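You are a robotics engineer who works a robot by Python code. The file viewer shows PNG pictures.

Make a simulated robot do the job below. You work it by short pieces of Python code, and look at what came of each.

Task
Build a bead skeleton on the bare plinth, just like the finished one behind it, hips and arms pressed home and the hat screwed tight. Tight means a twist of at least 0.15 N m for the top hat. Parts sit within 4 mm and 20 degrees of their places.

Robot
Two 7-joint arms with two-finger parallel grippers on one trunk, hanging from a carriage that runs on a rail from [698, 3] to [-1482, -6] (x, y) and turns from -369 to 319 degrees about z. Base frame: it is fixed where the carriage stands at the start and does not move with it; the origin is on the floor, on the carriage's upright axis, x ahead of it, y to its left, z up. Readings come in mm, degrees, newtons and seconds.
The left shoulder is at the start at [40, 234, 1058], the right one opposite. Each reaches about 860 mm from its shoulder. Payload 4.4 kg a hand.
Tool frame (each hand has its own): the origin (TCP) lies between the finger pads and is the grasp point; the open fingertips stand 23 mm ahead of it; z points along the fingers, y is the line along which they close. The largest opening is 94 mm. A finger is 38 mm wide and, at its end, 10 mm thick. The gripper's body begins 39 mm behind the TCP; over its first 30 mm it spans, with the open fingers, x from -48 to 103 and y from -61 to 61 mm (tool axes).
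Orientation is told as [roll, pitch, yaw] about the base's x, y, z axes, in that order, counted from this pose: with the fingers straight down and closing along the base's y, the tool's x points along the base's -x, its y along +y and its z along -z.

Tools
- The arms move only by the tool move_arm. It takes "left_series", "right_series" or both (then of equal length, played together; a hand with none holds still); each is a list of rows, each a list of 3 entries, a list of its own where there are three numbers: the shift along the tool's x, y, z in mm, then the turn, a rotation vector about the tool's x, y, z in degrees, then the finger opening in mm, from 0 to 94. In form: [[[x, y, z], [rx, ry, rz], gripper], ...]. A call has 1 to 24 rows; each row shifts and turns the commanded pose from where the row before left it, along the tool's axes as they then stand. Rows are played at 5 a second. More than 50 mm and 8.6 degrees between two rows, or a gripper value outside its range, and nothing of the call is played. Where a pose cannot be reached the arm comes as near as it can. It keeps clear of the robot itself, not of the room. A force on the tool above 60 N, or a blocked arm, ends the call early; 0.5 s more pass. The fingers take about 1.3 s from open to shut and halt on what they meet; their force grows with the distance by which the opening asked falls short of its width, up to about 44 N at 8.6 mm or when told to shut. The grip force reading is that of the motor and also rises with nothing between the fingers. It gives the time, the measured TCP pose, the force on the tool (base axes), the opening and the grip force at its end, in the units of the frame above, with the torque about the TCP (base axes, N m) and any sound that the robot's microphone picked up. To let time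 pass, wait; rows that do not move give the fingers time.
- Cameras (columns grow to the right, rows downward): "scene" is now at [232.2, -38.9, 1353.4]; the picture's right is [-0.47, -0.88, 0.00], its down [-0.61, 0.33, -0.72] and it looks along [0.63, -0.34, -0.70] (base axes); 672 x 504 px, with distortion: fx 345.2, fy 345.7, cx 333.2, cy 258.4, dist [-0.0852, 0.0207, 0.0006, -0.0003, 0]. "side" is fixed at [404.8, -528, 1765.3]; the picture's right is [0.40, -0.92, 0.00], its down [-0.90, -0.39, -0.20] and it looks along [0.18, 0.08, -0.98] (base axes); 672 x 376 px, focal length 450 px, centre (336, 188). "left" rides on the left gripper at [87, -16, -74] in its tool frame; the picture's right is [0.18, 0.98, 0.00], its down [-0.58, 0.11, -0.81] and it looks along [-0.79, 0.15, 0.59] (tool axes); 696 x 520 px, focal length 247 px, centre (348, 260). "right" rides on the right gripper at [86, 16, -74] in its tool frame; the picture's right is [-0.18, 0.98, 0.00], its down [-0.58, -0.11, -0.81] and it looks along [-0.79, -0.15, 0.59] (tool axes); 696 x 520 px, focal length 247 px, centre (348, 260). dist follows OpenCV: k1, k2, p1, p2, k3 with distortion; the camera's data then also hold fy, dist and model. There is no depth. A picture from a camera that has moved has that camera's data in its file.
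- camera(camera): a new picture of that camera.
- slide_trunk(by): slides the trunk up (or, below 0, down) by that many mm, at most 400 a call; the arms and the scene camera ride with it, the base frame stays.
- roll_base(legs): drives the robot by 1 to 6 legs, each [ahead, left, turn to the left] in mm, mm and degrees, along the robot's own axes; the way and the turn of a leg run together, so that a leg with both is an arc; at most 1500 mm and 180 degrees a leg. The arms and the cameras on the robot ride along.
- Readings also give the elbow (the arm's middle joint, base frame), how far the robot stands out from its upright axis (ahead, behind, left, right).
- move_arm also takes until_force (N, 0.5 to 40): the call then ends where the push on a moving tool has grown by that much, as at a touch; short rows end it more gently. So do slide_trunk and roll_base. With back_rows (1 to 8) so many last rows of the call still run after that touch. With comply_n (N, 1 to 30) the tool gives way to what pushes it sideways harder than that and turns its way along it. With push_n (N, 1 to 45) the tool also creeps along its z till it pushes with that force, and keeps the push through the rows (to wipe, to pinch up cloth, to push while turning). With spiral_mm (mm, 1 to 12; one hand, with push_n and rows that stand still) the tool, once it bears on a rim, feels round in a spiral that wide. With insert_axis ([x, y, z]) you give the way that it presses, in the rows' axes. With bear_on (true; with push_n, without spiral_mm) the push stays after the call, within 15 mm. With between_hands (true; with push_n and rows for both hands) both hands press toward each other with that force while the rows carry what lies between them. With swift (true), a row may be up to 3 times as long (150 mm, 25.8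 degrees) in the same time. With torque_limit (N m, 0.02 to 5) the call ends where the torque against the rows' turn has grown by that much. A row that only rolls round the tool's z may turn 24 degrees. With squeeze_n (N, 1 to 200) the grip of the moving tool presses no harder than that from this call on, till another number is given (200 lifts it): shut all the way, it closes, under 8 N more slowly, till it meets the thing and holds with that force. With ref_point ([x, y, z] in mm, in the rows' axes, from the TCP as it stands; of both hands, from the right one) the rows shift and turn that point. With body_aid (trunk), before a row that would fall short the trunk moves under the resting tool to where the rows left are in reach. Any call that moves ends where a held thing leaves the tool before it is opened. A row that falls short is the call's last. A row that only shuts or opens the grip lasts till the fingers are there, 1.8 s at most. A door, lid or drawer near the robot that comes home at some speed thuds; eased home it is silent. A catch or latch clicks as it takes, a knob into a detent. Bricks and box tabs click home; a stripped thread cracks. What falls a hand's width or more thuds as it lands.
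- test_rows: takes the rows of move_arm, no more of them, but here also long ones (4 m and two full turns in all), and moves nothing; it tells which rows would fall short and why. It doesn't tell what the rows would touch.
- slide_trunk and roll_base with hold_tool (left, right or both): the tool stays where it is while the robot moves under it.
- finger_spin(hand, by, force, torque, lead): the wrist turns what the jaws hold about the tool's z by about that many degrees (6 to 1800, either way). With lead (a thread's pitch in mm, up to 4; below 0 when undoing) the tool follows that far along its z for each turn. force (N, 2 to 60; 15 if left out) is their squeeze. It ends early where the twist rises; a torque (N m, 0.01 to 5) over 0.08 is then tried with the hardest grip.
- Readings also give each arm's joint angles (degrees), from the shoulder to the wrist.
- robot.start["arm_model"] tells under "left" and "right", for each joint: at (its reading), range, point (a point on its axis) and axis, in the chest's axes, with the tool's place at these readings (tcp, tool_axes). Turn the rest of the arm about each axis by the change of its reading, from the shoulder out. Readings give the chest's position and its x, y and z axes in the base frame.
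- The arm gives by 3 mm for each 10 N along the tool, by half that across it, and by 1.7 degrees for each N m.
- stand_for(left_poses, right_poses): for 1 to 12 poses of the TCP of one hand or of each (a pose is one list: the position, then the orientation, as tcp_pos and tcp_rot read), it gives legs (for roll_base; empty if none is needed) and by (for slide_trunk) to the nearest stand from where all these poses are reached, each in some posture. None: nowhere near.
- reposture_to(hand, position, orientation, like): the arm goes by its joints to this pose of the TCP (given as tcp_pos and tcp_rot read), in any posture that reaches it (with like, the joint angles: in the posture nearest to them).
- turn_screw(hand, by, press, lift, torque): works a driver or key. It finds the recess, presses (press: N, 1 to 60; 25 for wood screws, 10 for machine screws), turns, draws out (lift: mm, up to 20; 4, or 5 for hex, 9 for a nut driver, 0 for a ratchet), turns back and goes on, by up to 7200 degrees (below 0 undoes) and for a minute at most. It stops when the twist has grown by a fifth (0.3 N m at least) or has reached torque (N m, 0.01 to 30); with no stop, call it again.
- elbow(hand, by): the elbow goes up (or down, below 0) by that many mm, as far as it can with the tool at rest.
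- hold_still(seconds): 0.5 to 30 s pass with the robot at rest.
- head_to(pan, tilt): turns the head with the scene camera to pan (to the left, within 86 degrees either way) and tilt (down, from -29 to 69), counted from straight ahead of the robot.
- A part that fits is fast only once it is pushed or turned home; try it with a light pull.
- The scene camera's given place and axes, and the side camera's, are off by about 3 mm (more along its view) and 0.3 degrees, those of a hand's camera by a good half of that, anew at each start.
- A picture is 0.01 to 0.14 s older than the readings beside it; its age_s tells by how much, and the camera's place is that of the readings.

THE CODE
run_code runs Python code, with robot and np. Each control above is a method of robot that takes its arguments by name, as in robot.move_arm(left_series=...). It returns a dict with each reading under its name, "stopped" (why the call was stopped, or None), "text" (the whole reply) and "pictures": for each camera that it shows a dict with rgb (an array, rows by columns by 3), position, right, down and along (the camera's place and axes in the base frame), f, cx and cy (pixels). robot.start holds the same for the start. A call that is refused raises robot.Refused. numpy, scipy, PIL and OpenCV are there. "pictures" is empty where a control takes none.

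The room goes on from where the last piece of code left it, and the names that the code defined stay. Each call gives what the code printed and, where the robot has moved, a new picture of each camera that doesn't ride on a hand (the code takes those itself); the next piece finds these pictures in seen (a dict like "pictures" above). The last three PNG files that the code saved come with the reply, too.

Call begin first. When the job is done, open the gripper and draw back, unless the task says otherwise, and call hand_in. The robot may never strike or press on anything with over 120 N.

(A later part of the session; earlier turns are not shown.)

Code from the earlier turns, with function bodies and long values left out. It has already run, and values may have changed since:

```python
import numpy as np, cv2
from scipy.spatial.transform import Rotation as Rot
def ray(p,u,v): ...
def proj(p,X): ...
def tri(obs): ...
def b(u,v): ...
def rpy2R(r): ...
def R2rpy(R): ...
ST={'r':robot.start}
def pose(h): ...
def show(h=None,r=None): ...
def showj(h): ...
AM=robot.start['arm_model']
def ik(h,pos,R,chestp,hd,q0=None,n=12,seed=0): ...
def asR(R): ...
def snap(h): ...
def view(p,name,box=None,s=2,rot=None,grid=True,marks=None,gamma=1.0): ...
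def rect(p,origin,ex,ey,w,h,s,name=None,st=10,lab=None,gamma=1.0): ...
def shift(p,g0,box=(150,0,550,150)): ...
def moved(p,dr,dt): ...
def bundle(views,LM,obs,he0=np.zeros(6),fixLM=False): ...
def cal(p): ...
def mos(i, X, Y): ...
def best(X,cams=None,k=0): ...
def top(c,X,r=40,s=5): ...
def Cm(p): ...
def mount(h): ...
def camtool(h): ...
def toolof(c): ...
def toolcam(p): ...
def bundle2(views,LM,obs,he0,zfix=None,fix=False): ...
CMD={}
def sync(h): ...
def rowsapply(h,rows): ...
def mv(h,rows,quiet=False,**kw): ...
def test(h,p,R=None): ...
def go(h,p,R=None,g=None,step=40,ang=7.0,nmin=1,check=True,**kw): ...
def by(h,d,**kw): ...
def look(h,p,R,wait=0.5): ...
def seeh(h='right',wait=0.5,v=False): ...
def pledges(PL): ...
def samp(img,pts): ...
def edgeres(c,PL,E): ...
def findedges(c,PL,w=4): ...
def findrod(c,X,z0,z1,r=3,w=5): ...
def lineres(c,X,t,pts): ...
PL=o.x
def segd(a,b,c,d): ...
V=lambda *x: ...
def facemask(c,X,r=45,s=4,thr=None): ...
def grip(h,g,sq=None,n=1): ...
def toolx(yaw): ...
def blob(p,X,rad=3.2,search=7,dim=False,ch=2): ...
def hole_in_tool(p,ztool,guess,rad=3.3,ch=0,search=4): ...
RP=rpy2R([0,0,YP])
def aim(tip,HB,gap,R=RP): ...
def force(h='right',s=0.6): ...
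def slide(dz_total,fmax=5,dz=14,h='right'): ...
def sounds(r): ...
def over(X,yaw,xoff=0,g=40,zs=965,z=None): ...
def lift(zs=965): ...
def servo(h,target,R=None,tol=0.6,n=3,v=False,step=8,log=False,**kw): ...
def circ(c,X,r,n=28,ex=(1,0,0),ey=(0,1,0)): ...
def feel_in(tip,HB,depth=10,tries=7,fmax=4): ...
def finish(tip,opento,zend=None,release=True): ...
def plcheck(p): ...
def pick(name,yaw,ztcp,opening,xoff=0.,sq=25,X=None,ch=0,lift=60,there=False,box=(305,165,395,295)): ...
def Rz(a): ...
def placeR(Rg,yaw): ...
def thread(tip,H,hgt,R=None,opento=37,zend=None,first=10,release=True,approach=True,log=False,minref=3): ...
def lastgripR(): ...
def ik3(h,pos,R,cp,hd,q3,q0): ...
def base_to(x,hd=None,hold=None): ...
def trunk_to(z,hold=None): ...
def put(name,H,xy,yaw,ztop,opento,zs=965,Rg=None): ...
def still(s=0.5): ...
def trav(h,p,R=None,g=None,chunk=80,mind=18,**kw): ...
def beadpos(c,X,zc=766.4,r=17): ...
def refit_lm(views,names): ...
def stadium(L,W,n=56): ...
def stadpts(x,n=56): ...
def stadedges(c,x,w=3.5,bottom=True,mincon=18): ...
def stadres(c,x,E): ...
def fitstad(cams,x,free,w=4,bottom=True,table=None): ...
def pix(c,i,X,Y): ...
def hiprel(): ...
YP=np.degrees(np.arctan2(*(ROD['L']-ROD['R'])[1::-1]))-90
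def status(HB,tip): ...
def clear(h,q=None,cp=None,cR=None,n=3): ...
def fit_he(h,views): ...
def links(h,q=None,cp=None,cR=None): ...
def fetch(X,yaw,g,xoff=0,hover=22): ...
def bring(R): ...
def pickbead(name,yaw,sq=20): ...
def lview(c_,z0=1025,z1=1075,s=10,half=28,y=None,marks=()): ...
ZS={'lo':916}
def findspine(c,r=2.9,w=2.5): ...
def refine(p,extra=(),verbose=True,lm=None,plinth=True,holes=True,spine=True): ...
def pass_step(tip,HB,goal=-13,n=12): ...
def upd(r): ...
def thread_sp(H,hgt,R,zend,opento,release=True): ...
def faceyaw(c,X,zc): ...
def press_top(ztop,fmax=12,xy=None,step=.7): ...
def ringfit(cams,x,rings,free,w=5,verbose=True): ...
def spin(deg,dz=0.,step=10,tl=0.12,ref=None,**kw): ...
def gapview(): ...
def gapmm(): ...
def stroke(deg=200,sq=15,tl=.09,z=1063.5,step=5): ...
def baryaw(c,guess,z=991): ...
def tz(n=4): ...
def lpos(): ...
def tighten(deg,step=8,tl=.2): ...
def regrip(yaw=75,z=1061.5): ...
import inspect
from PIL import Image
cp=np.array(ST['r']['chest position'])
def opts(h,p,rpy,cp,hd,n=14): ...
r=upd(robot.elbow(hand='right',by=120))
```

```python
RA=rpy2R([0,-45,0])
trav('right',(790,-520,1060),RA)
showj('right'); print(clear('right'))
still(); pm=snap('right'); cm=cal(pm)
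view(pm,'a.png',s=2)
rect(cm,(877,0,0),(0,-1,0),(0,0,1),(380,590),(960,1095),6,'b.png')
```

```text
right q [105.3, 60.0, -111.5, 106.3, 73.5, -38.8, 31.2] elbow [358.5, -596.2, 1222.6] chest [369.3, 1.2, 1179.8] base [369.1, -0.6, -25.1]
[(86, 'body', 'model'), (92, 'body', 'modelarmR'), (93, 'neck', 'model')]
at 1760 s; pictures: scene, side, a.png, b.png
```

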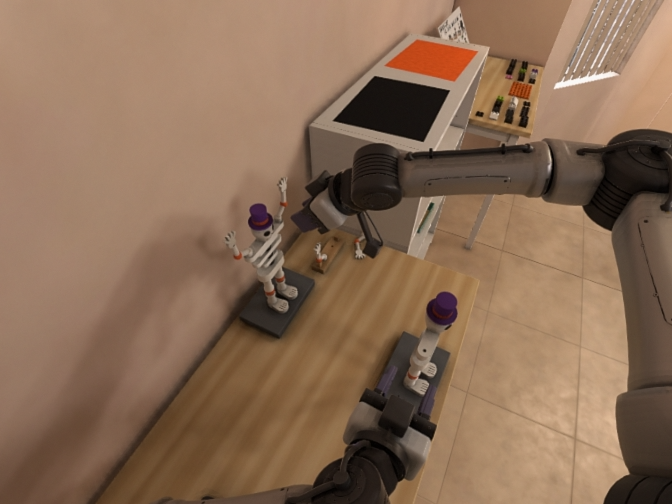

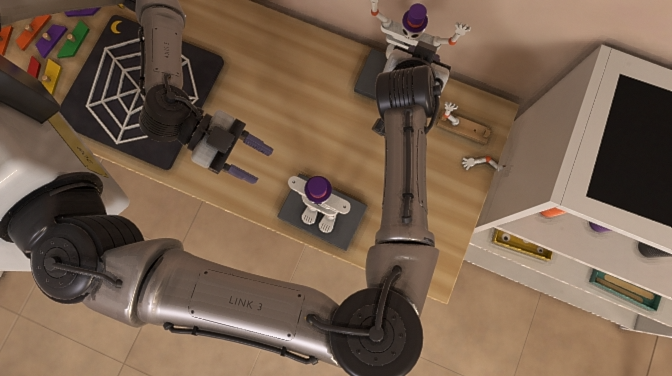

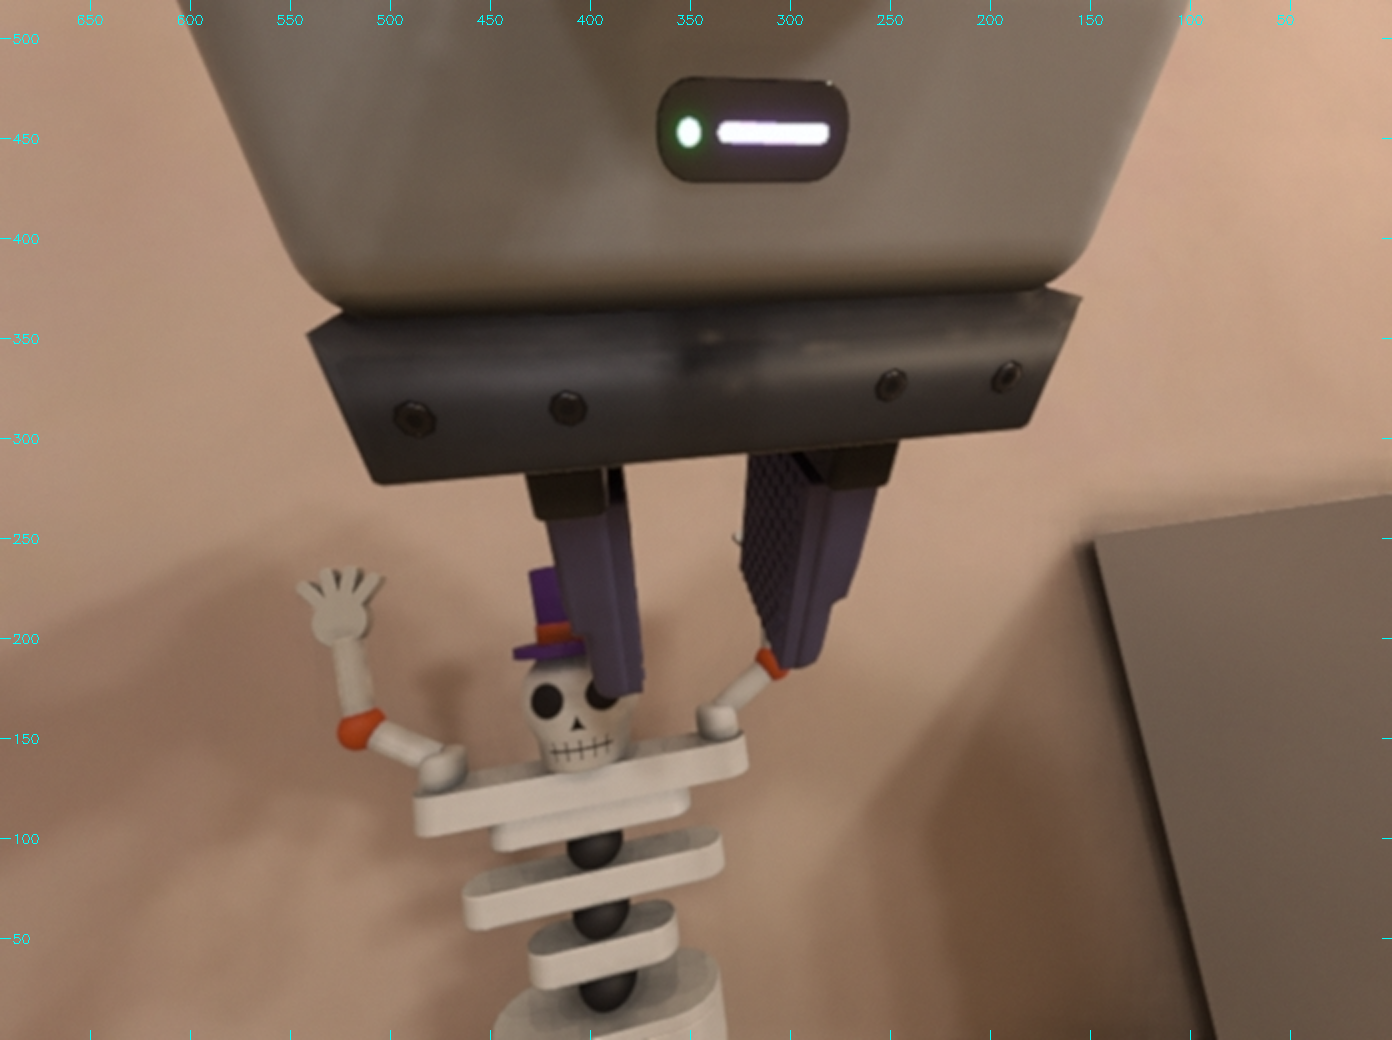

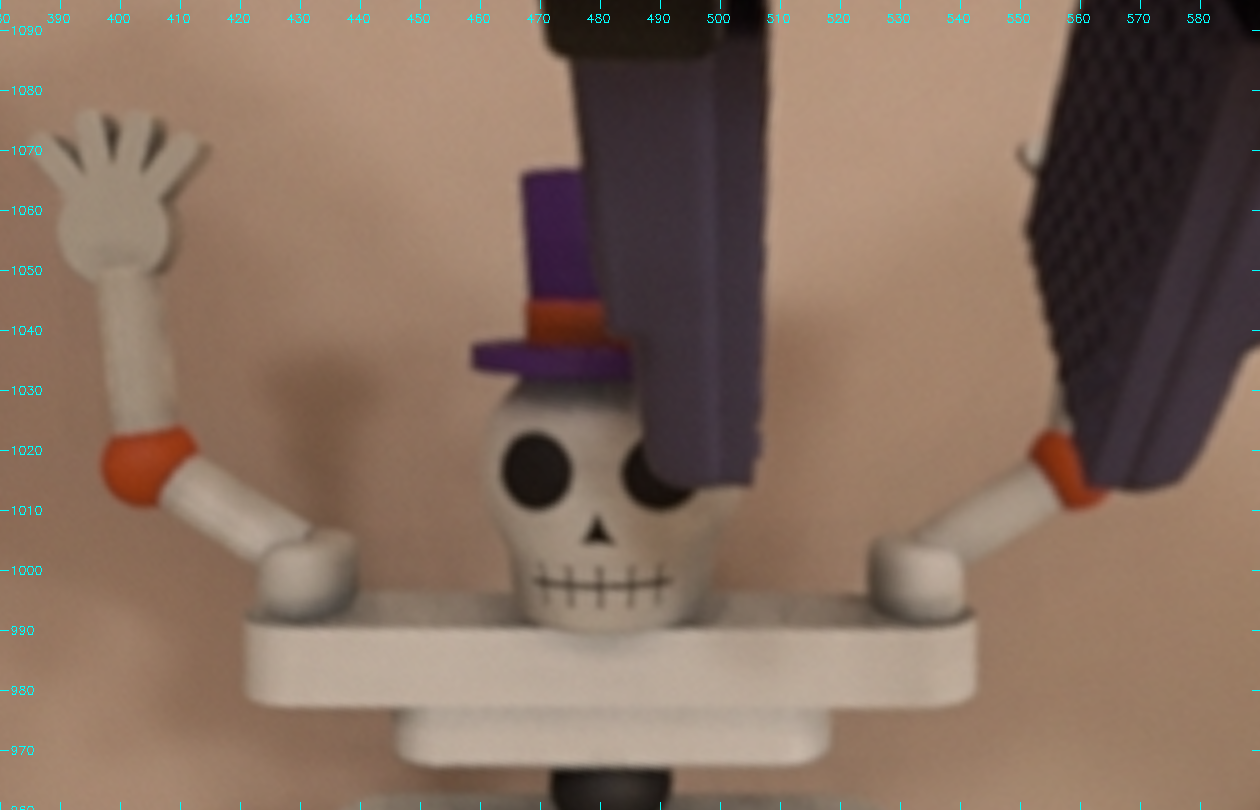

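```python
trav('right',(770,-640,1000),RA,g=70); showj('right'); print(clear('right'))
trav('right',(770,-640,920),RA); showj('right'); print(clear('right'))
still(); p1=snap('right'); c1=cal(p1)
trav('right',(775,-630,850),RA); showj('right'); print(clear('right'))
still(); p2=snap('right'); c2=cal(p2)
view(p2,'a.png',s=2)
a=rect(c1,(836,0,0),(0,-1,0),(0,0,1),(590,670),(760,870),8)
b=rect(c2,(836,0,0),(0,-1,0),(0,0,1),(590,670),(760,870),8)
Image.fromarray(np.hstack([a,b])).save('b.png')
```

```text
right q [97.6, 63.8, -111.6, 89.2, 95.5, -30.4, -2.0] elbow [340.7, -603.6, 1196.0] chest [369.0, 0.3, 1178.4] base [369.1, -0.6, -25.1]
[(95, 'wrist', 'cab1'), (95, 'wrist', 'cab2'), (95, 'wrist', 'cab3')]
right q [90.2, 61.2, -114.3, 85.4, 95.6, -21.0, -4.1] elbow [359.0, -599.0, 1164.1] chest [369.0, 1.8, 1175.2] base [369.1, -0.7, -25.2]
[(86, 'wrist', 'cab1'), (88, 'wrist', 'cab2'), (88, 'wrist', 'cab3')]
right q [82.1, 56.5, -114.8, 79.9, 95.1, -13.4, -4.4] elbow [385.6, -590.8, 1136.3] chest [369.5, 2.3, 1179.1] base [369.1, -0.6, -25.2]
[(51, 'cam', 'table'), (67, 'fore', 'bar'), (93, 'fore', 'ribs2')]
at 1765 s; pictures: scene, side, a.png, b.png
```

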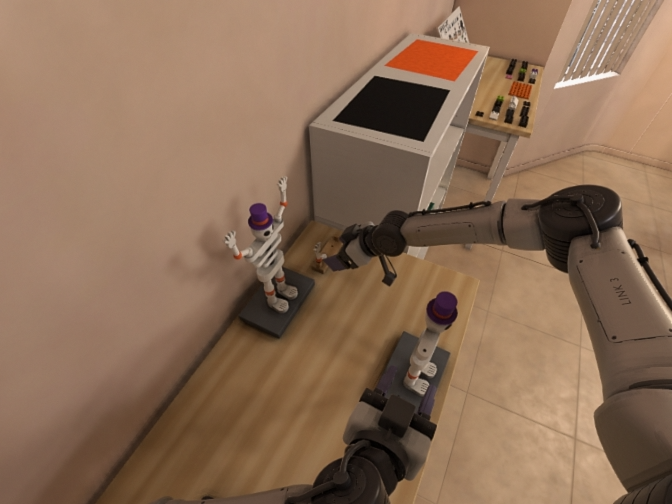

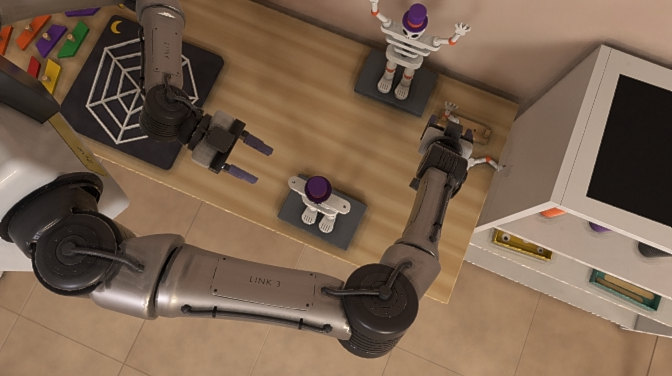

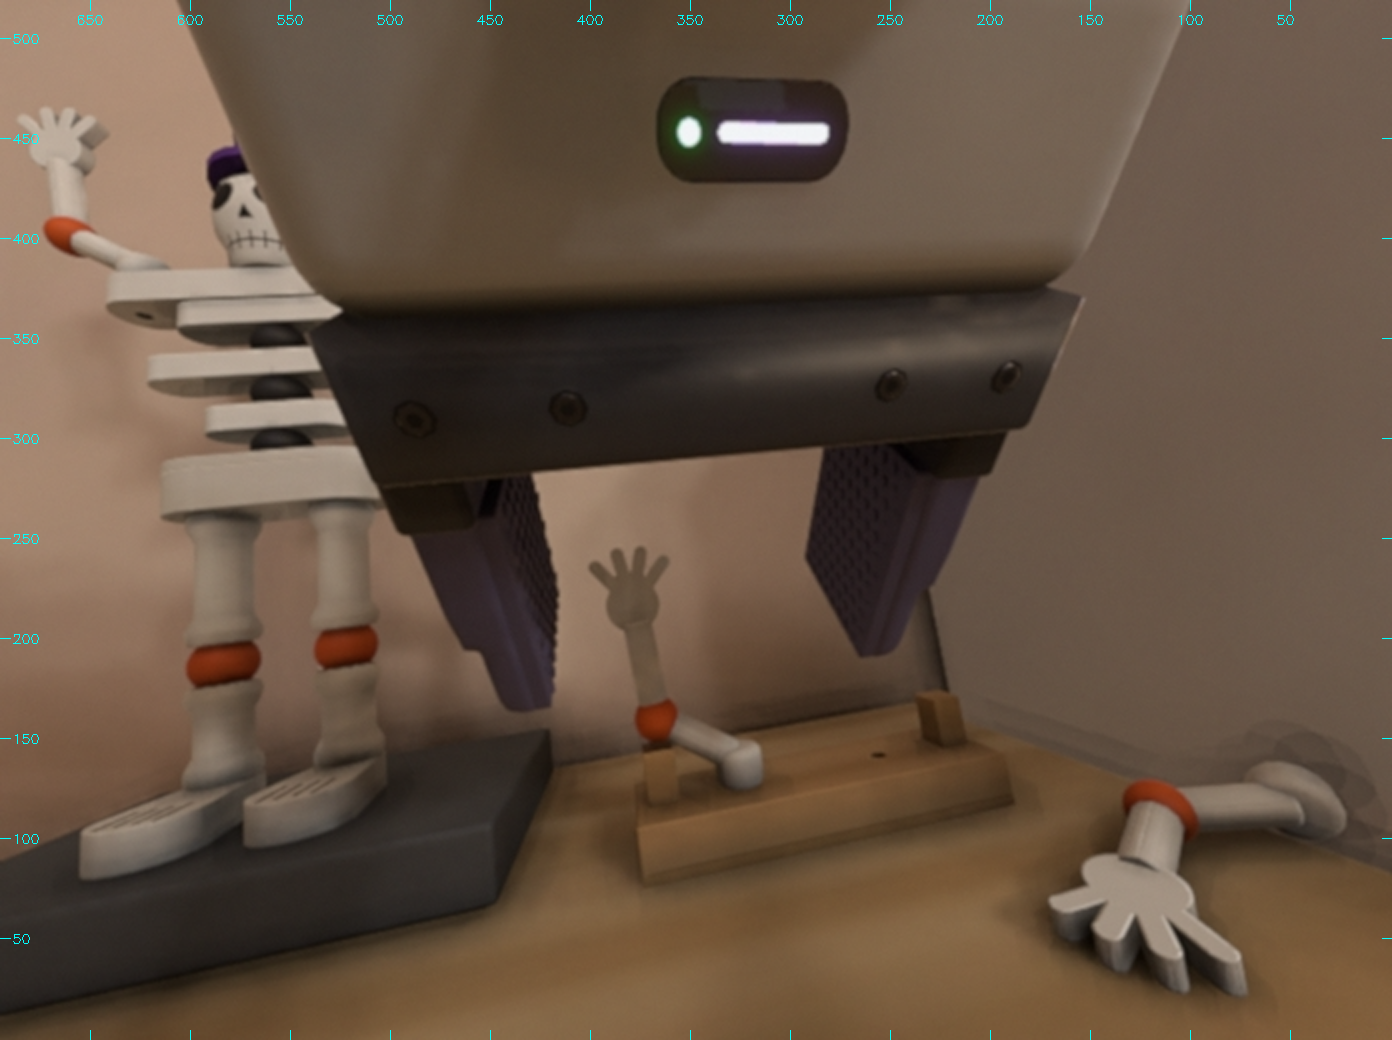

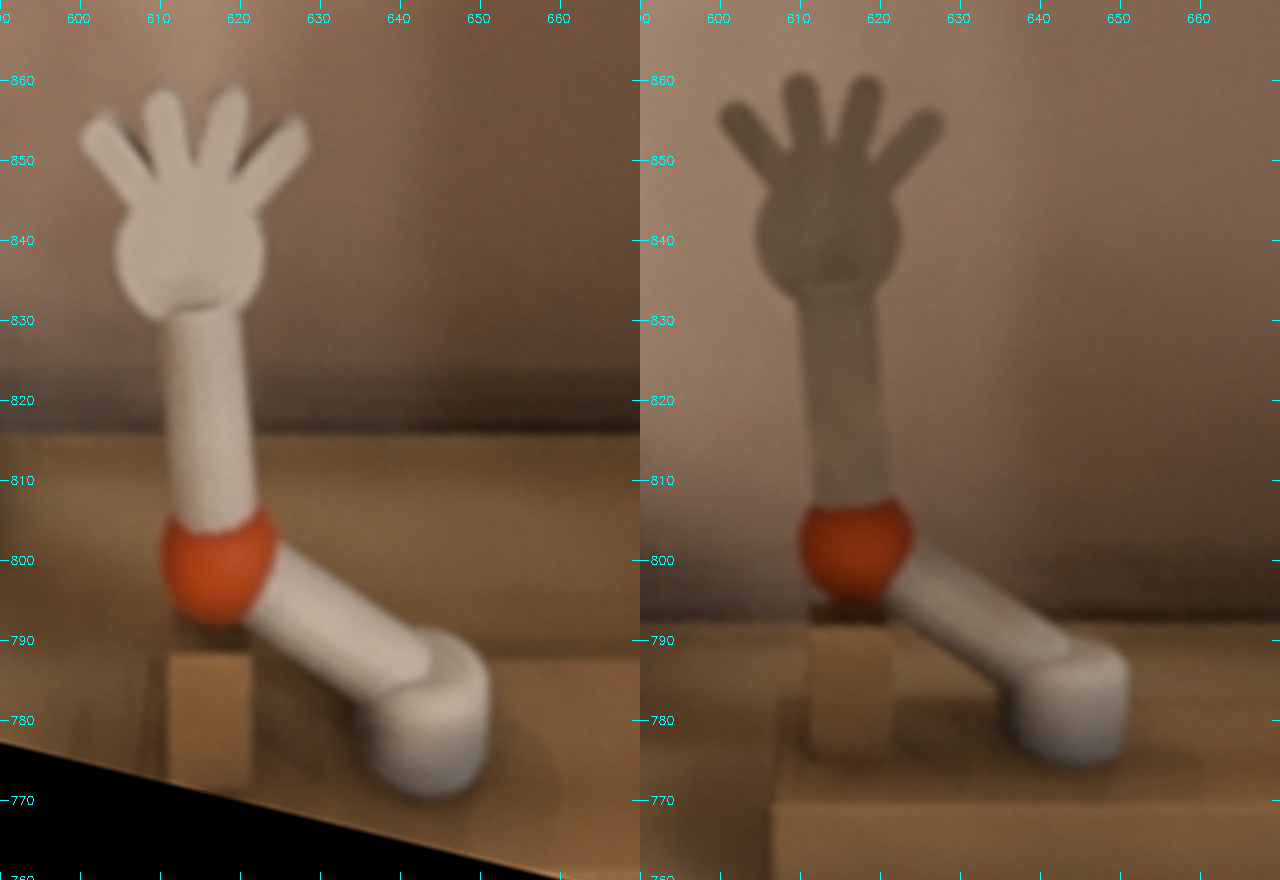

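```python
RB=Rot.from_euler('x',-5,degrees=True).as_matrix()@RA
trav('right',(790,-660,880),RA,g=60); still(); p3=snap('right'); c3=cal(p3)
trav('right',(790,-615,826),RB,g=50); showj('right'); print(clear('right'))
still(); p4=snap('right'); c4=cal(p4)
def orange(c,X,rad=7,n=40,verbose=False):
    """fit a ball's outline to the orange blob: returns pixel of the centre"""
    uv=proj(c,X); img=c['rgb'].astype(float); d=np.linalg.norm(X-c['position'])
    w=int(c['f']*rad/d*2.2)+3; u0,v0=int(uv[0]),int(uv[1]); sub=img[v0-w:v0+w+1,u0-w:u0+w+1]
    sub=cv2.resize(sub,None,fx=4,fy=4,interpolation=cv2.INTER_CUBIC); s=(sub[...,0]-sub[...,1])/(sub[...,0]+sub[...,1]+10)
    m=(s>.34).astype(np.uint8); k,lab,stt,cen=cv2.connectedComponentsWithStats(m); i=1+stt[1:,4].argmax()
    ct=max(cv2.findContours((lab==i).astype(np.uint8),cv2.RETR_EXTERNAL,cv2.CHAIN_APPROX_NONE)[0],key=len)[:,0,:].astype(float)
    P=(ct+.5)/4-.5+[u0-w,v0-w]
    D=np.array([ray(c,*q)[1] if isinstance(ray(c,*q),tuple) else ray(c,*q) for q in P]); D/=np.linalg.norm(D,axis=1)[:,None]
    return P,D
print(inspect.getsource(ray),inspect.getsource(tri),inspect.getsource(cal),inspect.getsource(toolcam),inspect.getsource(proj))
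ims=[rect(c,(831,0,0),(0,-1,0),(0,0,1),(595,660),(765,870),7) for c in (c1,c3,c4)]
Image.fromarray(np.hstack(ims)).save('b.png')
view(p4,'a.png',box=(200,0,520,300),s=4)
rect(c3,(0,0,760),(0,-1,0),(1,0,0),(580,760),(790,880),6,'c.png')
```

```text
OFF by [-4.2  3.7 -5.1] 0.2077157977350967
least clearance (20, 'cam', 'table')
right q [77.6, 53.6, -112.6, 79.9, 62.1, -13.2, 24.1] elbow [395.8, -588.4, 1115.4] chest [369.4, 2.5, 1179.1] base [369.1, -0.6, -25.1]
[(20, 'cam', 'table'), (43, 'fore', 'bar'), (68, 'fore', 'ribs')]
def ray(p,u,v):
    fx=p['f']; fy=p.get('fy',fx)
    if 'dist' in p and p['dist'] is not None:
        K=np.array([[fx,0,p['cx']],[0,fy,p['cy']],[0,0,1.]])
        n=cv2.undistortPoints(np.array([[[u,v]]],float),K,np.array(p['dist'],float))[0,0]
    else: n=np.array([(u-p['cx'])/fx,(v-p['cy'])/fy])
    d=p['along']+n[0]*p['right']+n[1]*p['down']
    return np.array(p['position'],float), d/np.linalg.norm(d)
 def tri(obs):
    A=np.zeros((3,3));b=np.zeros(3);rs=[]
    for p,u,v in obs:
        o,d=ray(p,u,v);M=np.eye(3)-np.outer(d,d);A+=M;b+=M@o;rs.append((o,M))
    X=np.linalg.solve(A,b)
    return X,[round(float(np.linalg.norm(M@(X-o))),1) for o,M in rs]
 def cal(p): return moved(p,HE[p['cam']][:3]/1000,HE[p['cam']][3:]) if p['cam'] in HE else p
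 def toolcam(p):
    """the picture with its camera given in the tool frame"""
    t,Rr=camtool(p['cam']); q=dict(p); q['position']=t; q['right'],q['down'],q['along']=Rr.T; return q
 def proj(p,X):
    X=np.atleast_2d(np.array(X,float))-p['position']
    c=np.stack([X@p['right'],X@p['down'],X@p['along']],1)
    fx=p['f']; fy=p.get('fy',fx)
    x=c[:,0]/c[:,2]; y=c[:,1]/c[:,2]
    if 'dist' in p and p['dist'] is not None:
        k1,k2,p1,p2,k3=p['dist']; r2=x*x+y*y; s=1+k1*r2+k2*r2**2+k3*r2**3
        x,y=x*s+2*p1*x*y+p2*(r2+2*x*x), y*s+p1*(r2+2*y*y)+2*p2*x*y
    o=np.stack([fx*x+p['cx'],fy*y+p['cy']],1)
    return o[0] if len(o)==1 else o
at 1767 s; pictures: scene, side, b.png, a.png, c.png
```

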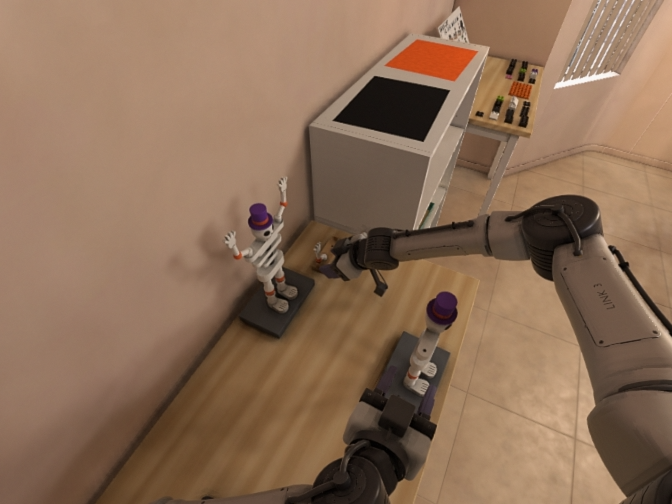

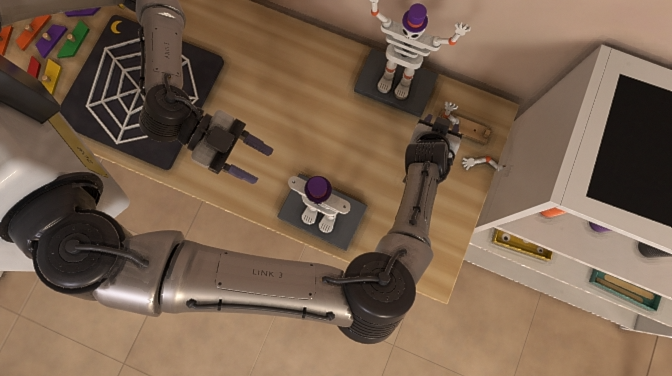

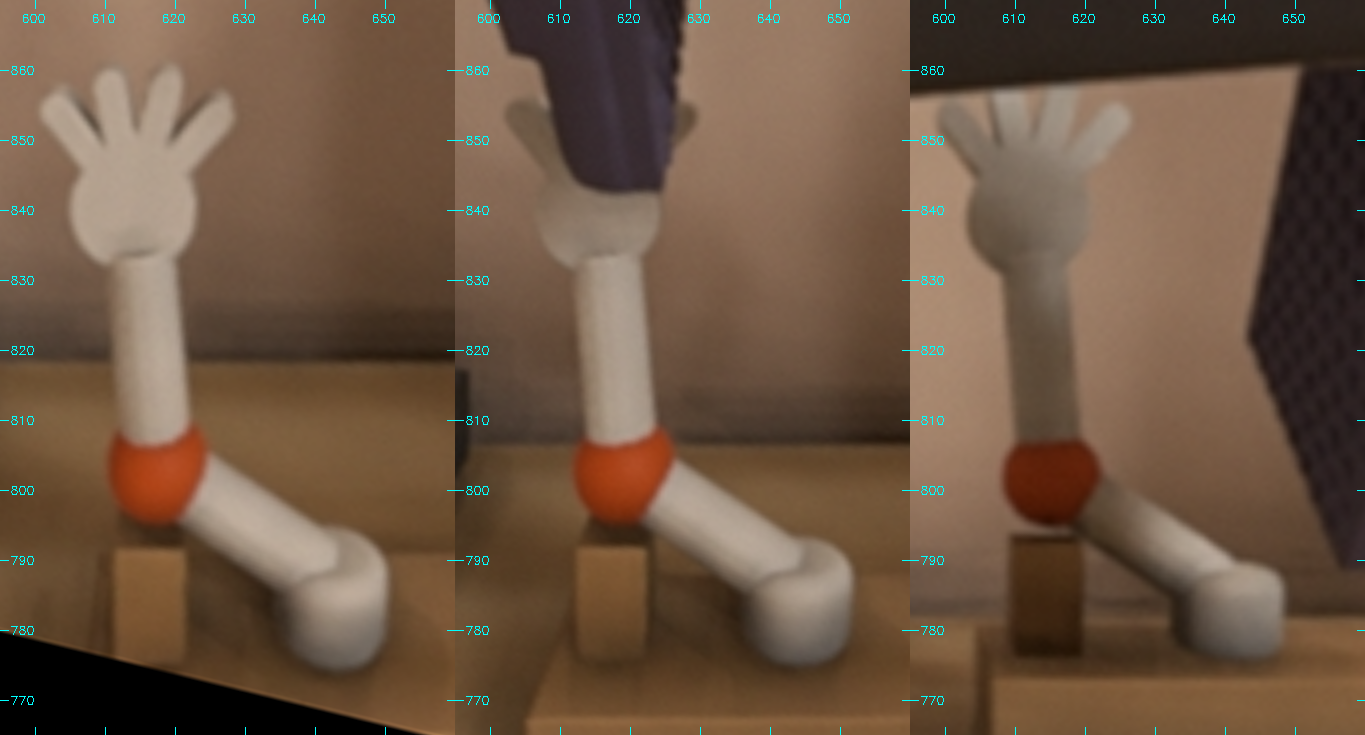

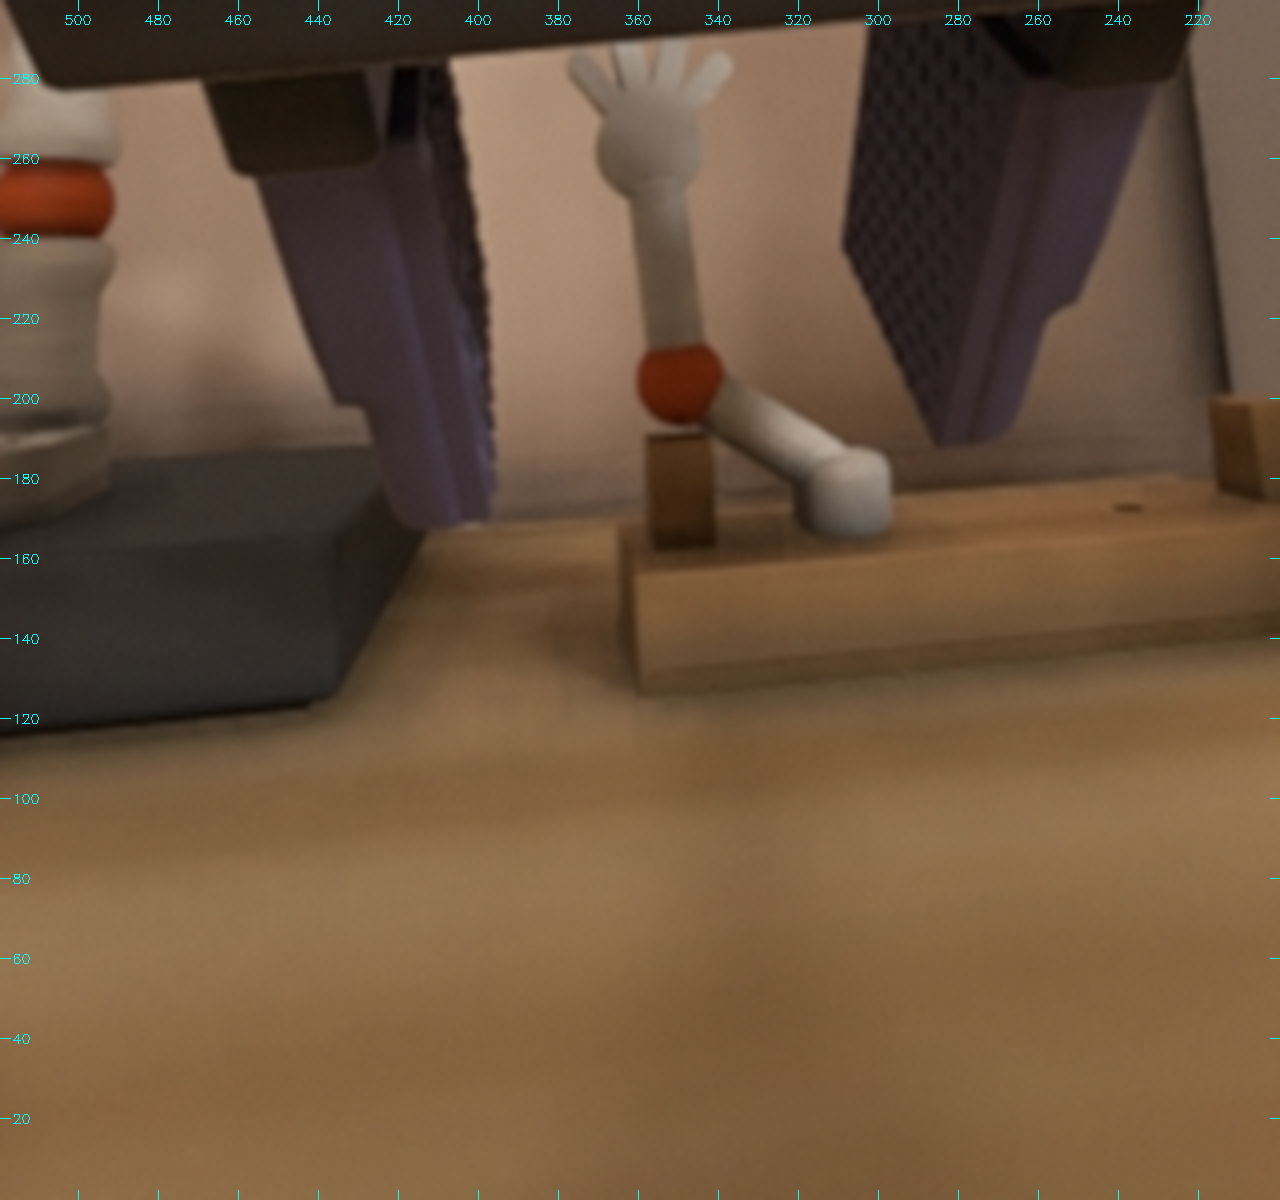

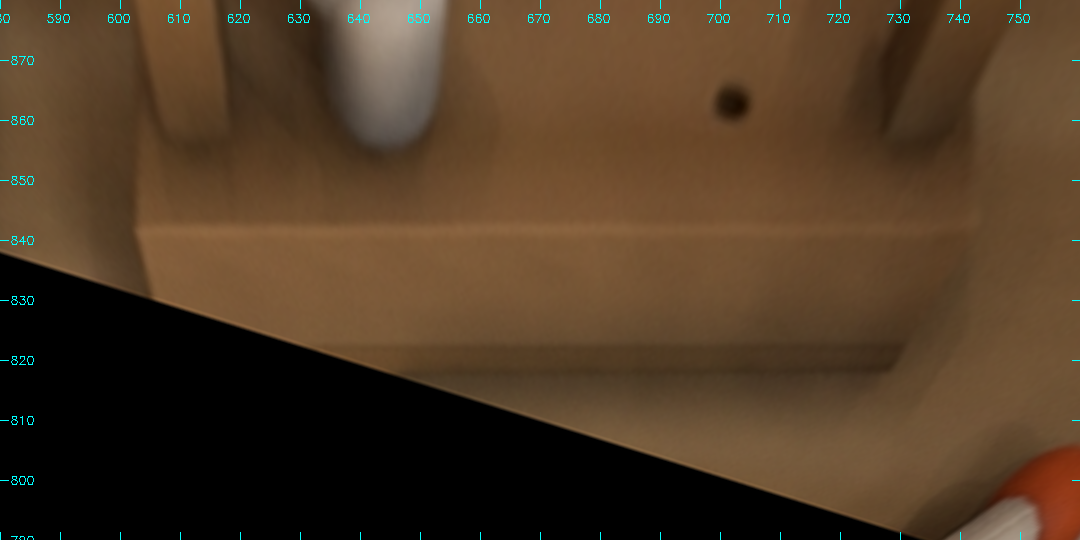

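```python
show('right'); print(CMD['right'][0])
go('right',(800,-613.7,823.5),RB,g=36,step=6); still(); show('right')
go('right',(812,-613.7,823.1),RB,step=4); still(); show('right'); print(clear('right'))
p5=snap('right'); c5=cal(p5); tp,tR=toolof(c5); print(tp,R2rpy(tR))
g=ST['r']['right_gripper'] if 'right_gripper' in ST['r'] else None
print([k for k in ST['r'] if 'right' in k])
def padmarks(c,gap):
    tp,tR=toolof(c); M=[]
    for sy in(-1,1):
        for t in np.linspace(0,1,20):
            M+= [tp+tR@V(-19+38*t,sy*gap/2,23), tp+tR@V(-19,sy*gap/2,23-40*t), tp+tR@V(19,sy*gap/2,23-40*t)]
    return proj(c,np.array(M))
view(p5,'a.png',box=(240,120,460,300),s=6,marks=padmarks(c5,36))
rect(c5,(831.5,0,0),(0,-1,0),(0,0,1),(595,660),(765,870),8,'b.png')
```

```text
right t 1767.5 pos [786.0, -613.6, 821.5] rot [-6.8, -44.8, 4.7] F [-0.6, -0.1, 0.0] T [0.0, 0.0, -0.03] gap 50.1 gf 0.0 stop None
[ 790. -615.  826.]
right t 1768.9 pos [798.0, -611.7, 819.8] rot [-6.8, -44.8, 4.7] F [0.5, -0.3, -0.5] T [-0.02, 0.01, -0.01] gap 36.1 gf 0.0 stop None
right t 1770.5 pos [812.1, -610.5, 819.6] rot [-6.8, -44.8, 4.7] F [0.2, -0.1, -0.1] T [0.02, -0.02, 0.0] gap 36.1 gf 0.0 stop None
[(20, 'cam', 'table'), (44, 'fore', 'bar'), (69, 'body', 'table')]
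[ 812.2 -610.4  820.2] [ -7.  -44.6   4.9]
['right_tcp_pos', 'right_tcp_rot', 'right_wrist_force', 'right_mean force', 'right_torque', 'right_finger_gap', 'right_grasp_force', 'right_joint angles', 'right_elbow']
at 1771 s; pictures: scene, side, a.png, b.png
```

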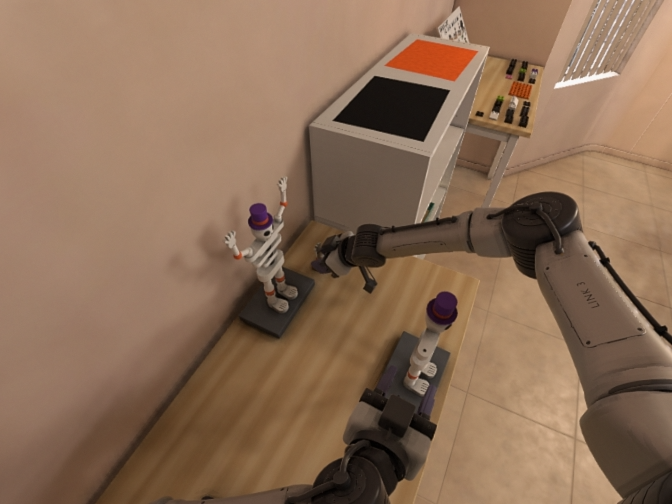

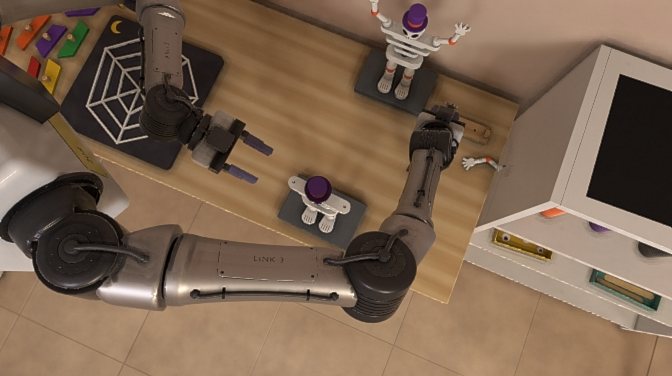

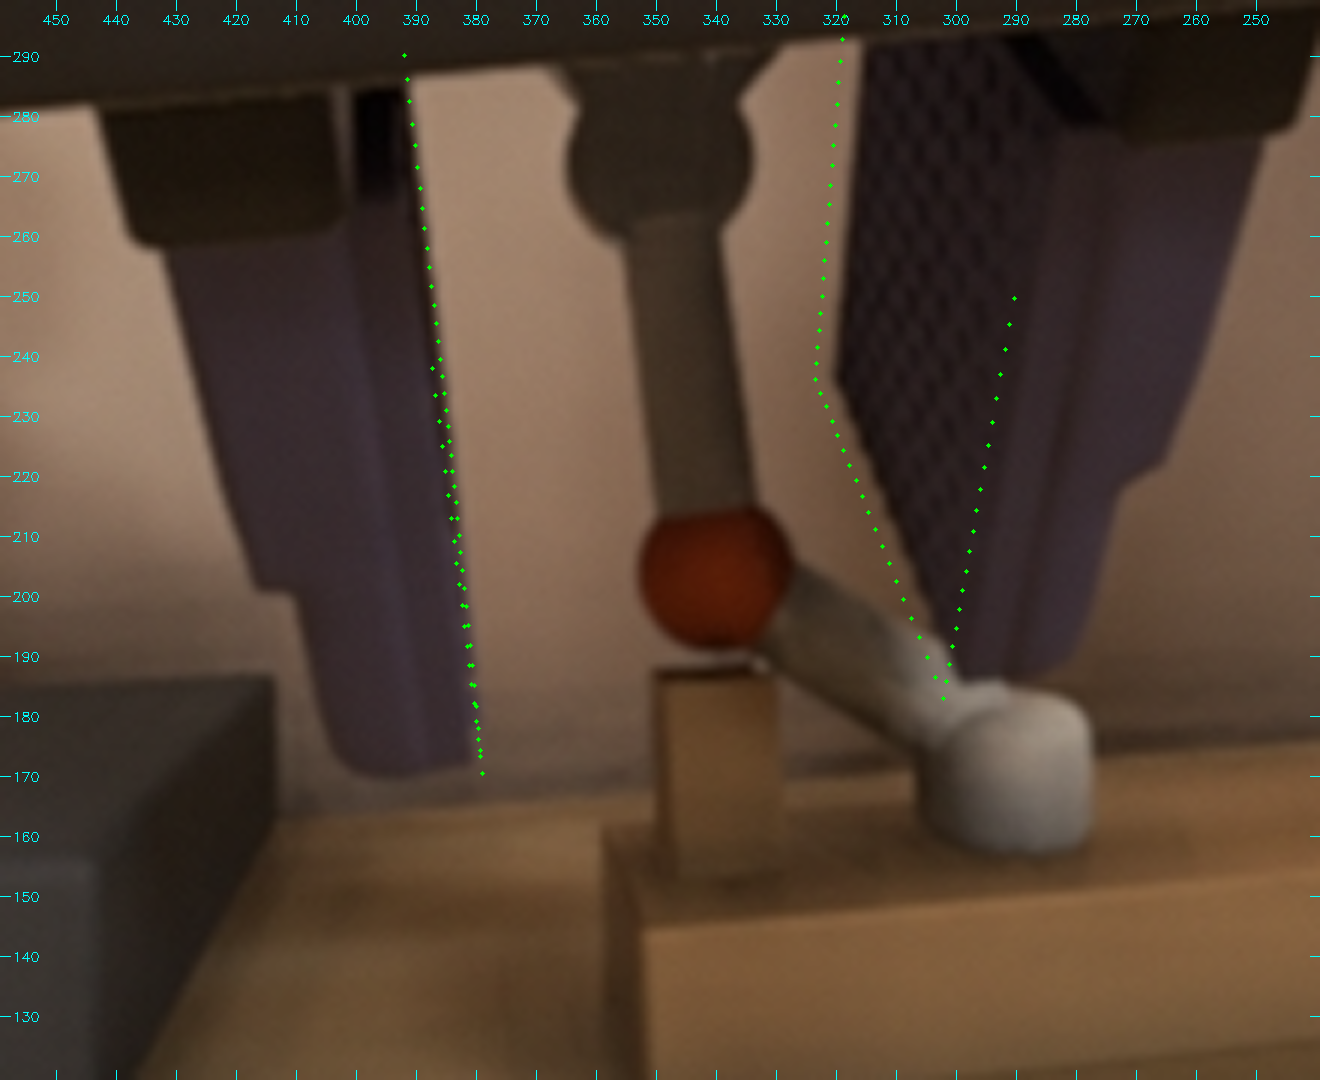

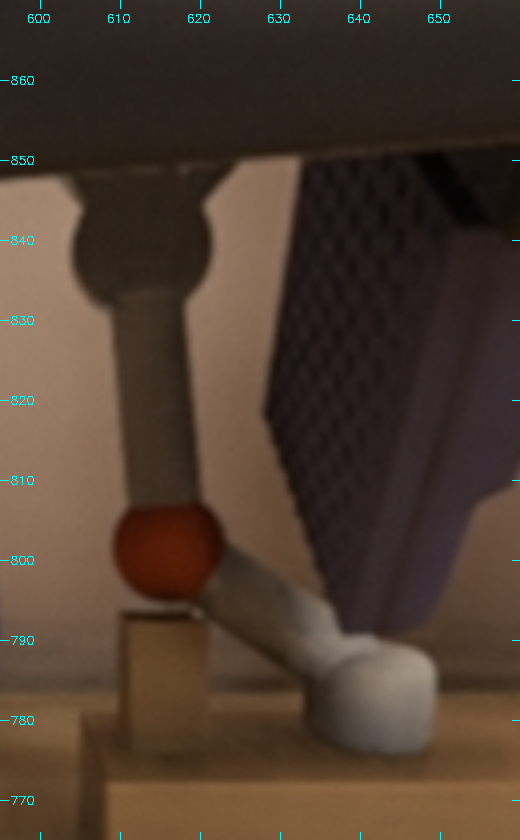

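```python
by('right',[0,-3.7,3.0],step=2); still(); show('right')
p6=snap('right'); c6=cal(p6); tp,tR=toolof(c6); print(tp,R2rpy(tR))
grip('right',20); still()
p6=snap('right'); c6=cal(p6); tp,tR=toolof(c6); show('right')
# picture on the plane through the forearm, axes: tool -y to the right, pad's 'up'
def armview(c,fwd=19.4,a=45,w=(-25,45),h=(-65,30),s=10,name=None):
    tp,tR=toolof(c); ca,sa=np.cos(np.radians(a)),np.sin(np.radians(a))
    up=tR@V(-ca,0,-sa); fw=tR@V(-sa,0,ca)
    return rect(c,tp+fw*fwd,-tR[:,1],up,w,h,s,name,st=5,gamma=.75)
armview(c6,name='b.png');
```

```text
right t 1772.1 pos [812.3, -614.4, 823.8] rot [-6.8, -44.8, 4.7] F [-0.4, 1.0, -0.8] T [0.0, -0.01, 0.01] gap 36.1 gf 0.0 stop None
[ 813.7 -614.2  824. ] [ -6.9 -44.7   4.9]
right t 1773.3 pos [812.3, -614.4, 823.7] rot [-6.8, -44.8, 4.7] F [-0.4, 0.3, 0.3] T [0.03, 0.01, -0.01] gap 20.0 gf 0.1 stop None
at 1773 s; pictures: scene, side, b.png
```

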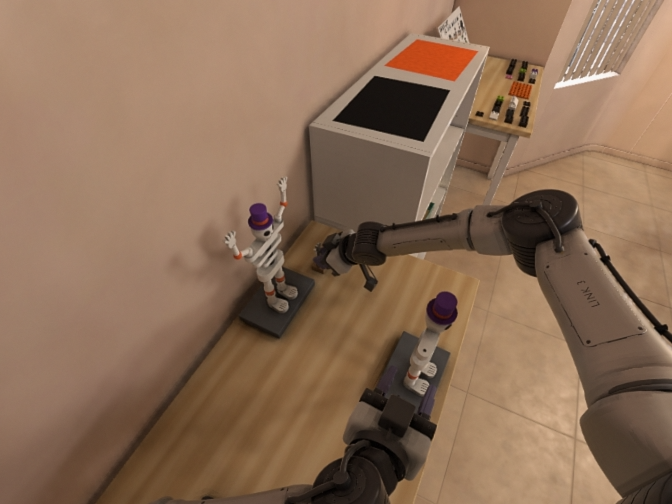

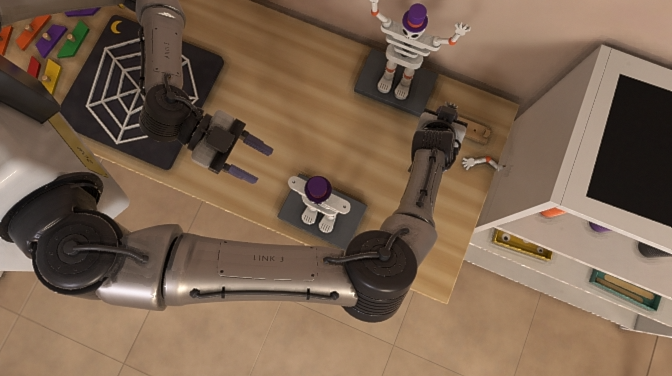

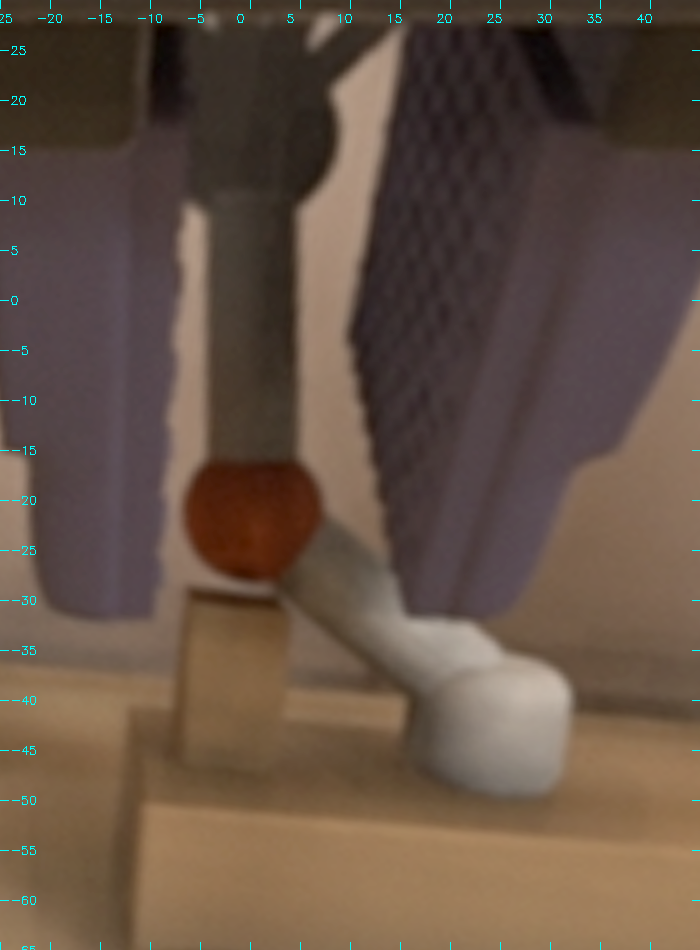

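```python
by('right',[1.5,-0.2,0],step=1); still()
grip('right',0,sq=8,n=2); still(); show('right')
pa=snap('right'); a=armview(cal(pa))
grip('right',0,sq=200,n=2); still(); show('right')
pb=snap('right'); b=armview(cal(pb))
Image.fromarray(np.hstack([a,b])).save('b.png'); print(force('right'))
```

```text
right t 1776.7 pos [813.7, -615.2, 823.2] rot [-6.8, -44.8, 4.6] F [0.5, 0.5, 0.2] T [-0.02, -0.04, -0.04] gap 9.0 gf 9.9 stop None
right t 1778.1 pos [813.5, -614.8, 823.3] rot [-6.8, -44.8, 4.6] F [-0.3, -0.2, 0.2] T [0.0, 0.01, 0.03] gap 8.4 gf 44.6 stop None
(array([ 0.4,  0.8, -0.3]), array([ 0., -0., -0.]))
at 1779 s; pictures: scene, side, b.png
```

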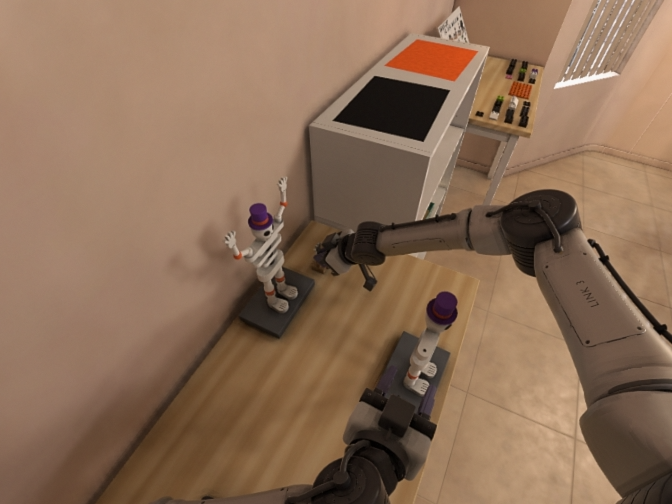

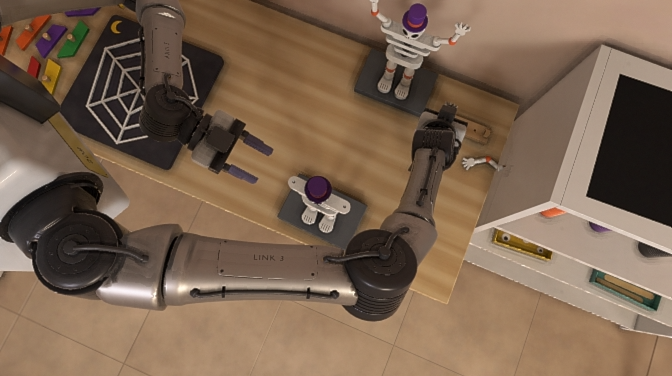

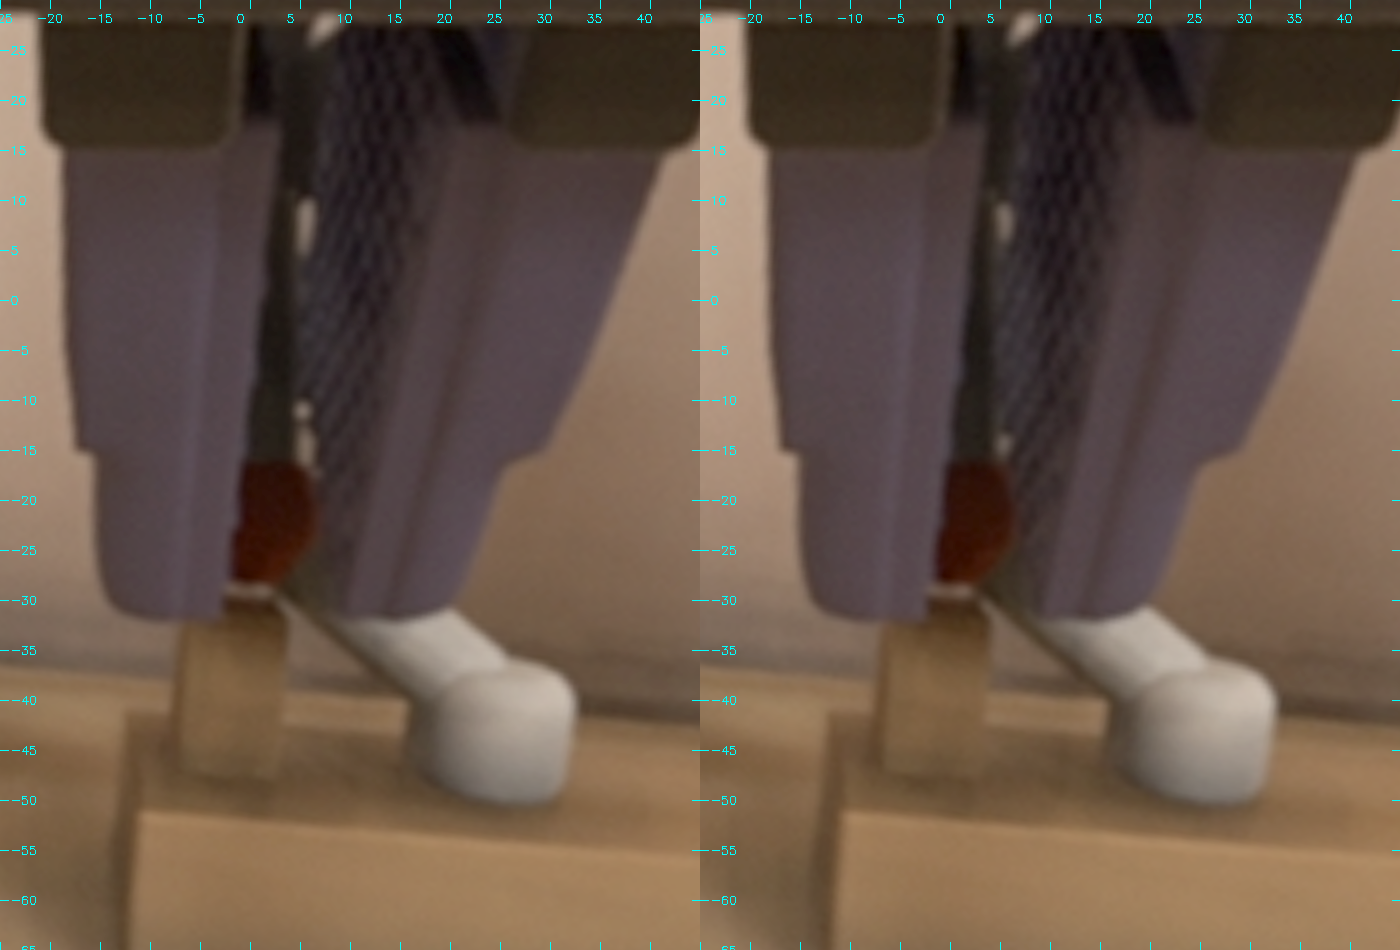

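```python
still(); pb=snap('right'); cG=cal(pb); RGA=(toolof(cG)[1],pose('right')[1]); PGA=(toolof(cG)[0],pose('right')[0])
for dz in (2,3,4,6):
    r=by('right',[0,0,dz],step=1.5); F,T=force('right'); print(dz,F,r['stopped'])
    if np.linalg.norm(F)>4: break
pa=snap('right'); a=armview(cal(pa),h=(-70,30))
if np.linalg.norm(F)<4:
    by('right',[0,0,20],step=5); still(); pb=snap('right'); b=armview(cal(pb),h=(-70,30)); show('right')
    Image.fromarray(np.hstack([a,b])).save('b.png')
else: Image.fromarray(a).save('b.png')
```

```text
2 [ 0.2 -1.2  0.4] None
3 [ 0.8  0.5 -1.5] None
4 [-0.3  0.8  0.5] None
6 [-0.6 -0.4  0.4] None
right t 1786.6 pos [813.7, -614.7, 858.5] rot [-6.8, -44.7, 4.7] F [0.5, 0.0, -0.2] T [0.01, 0.01, 0.0] gap 8.4 gf 44.5 stop None
at 1787 s; pictures: scene, side, b.png
```

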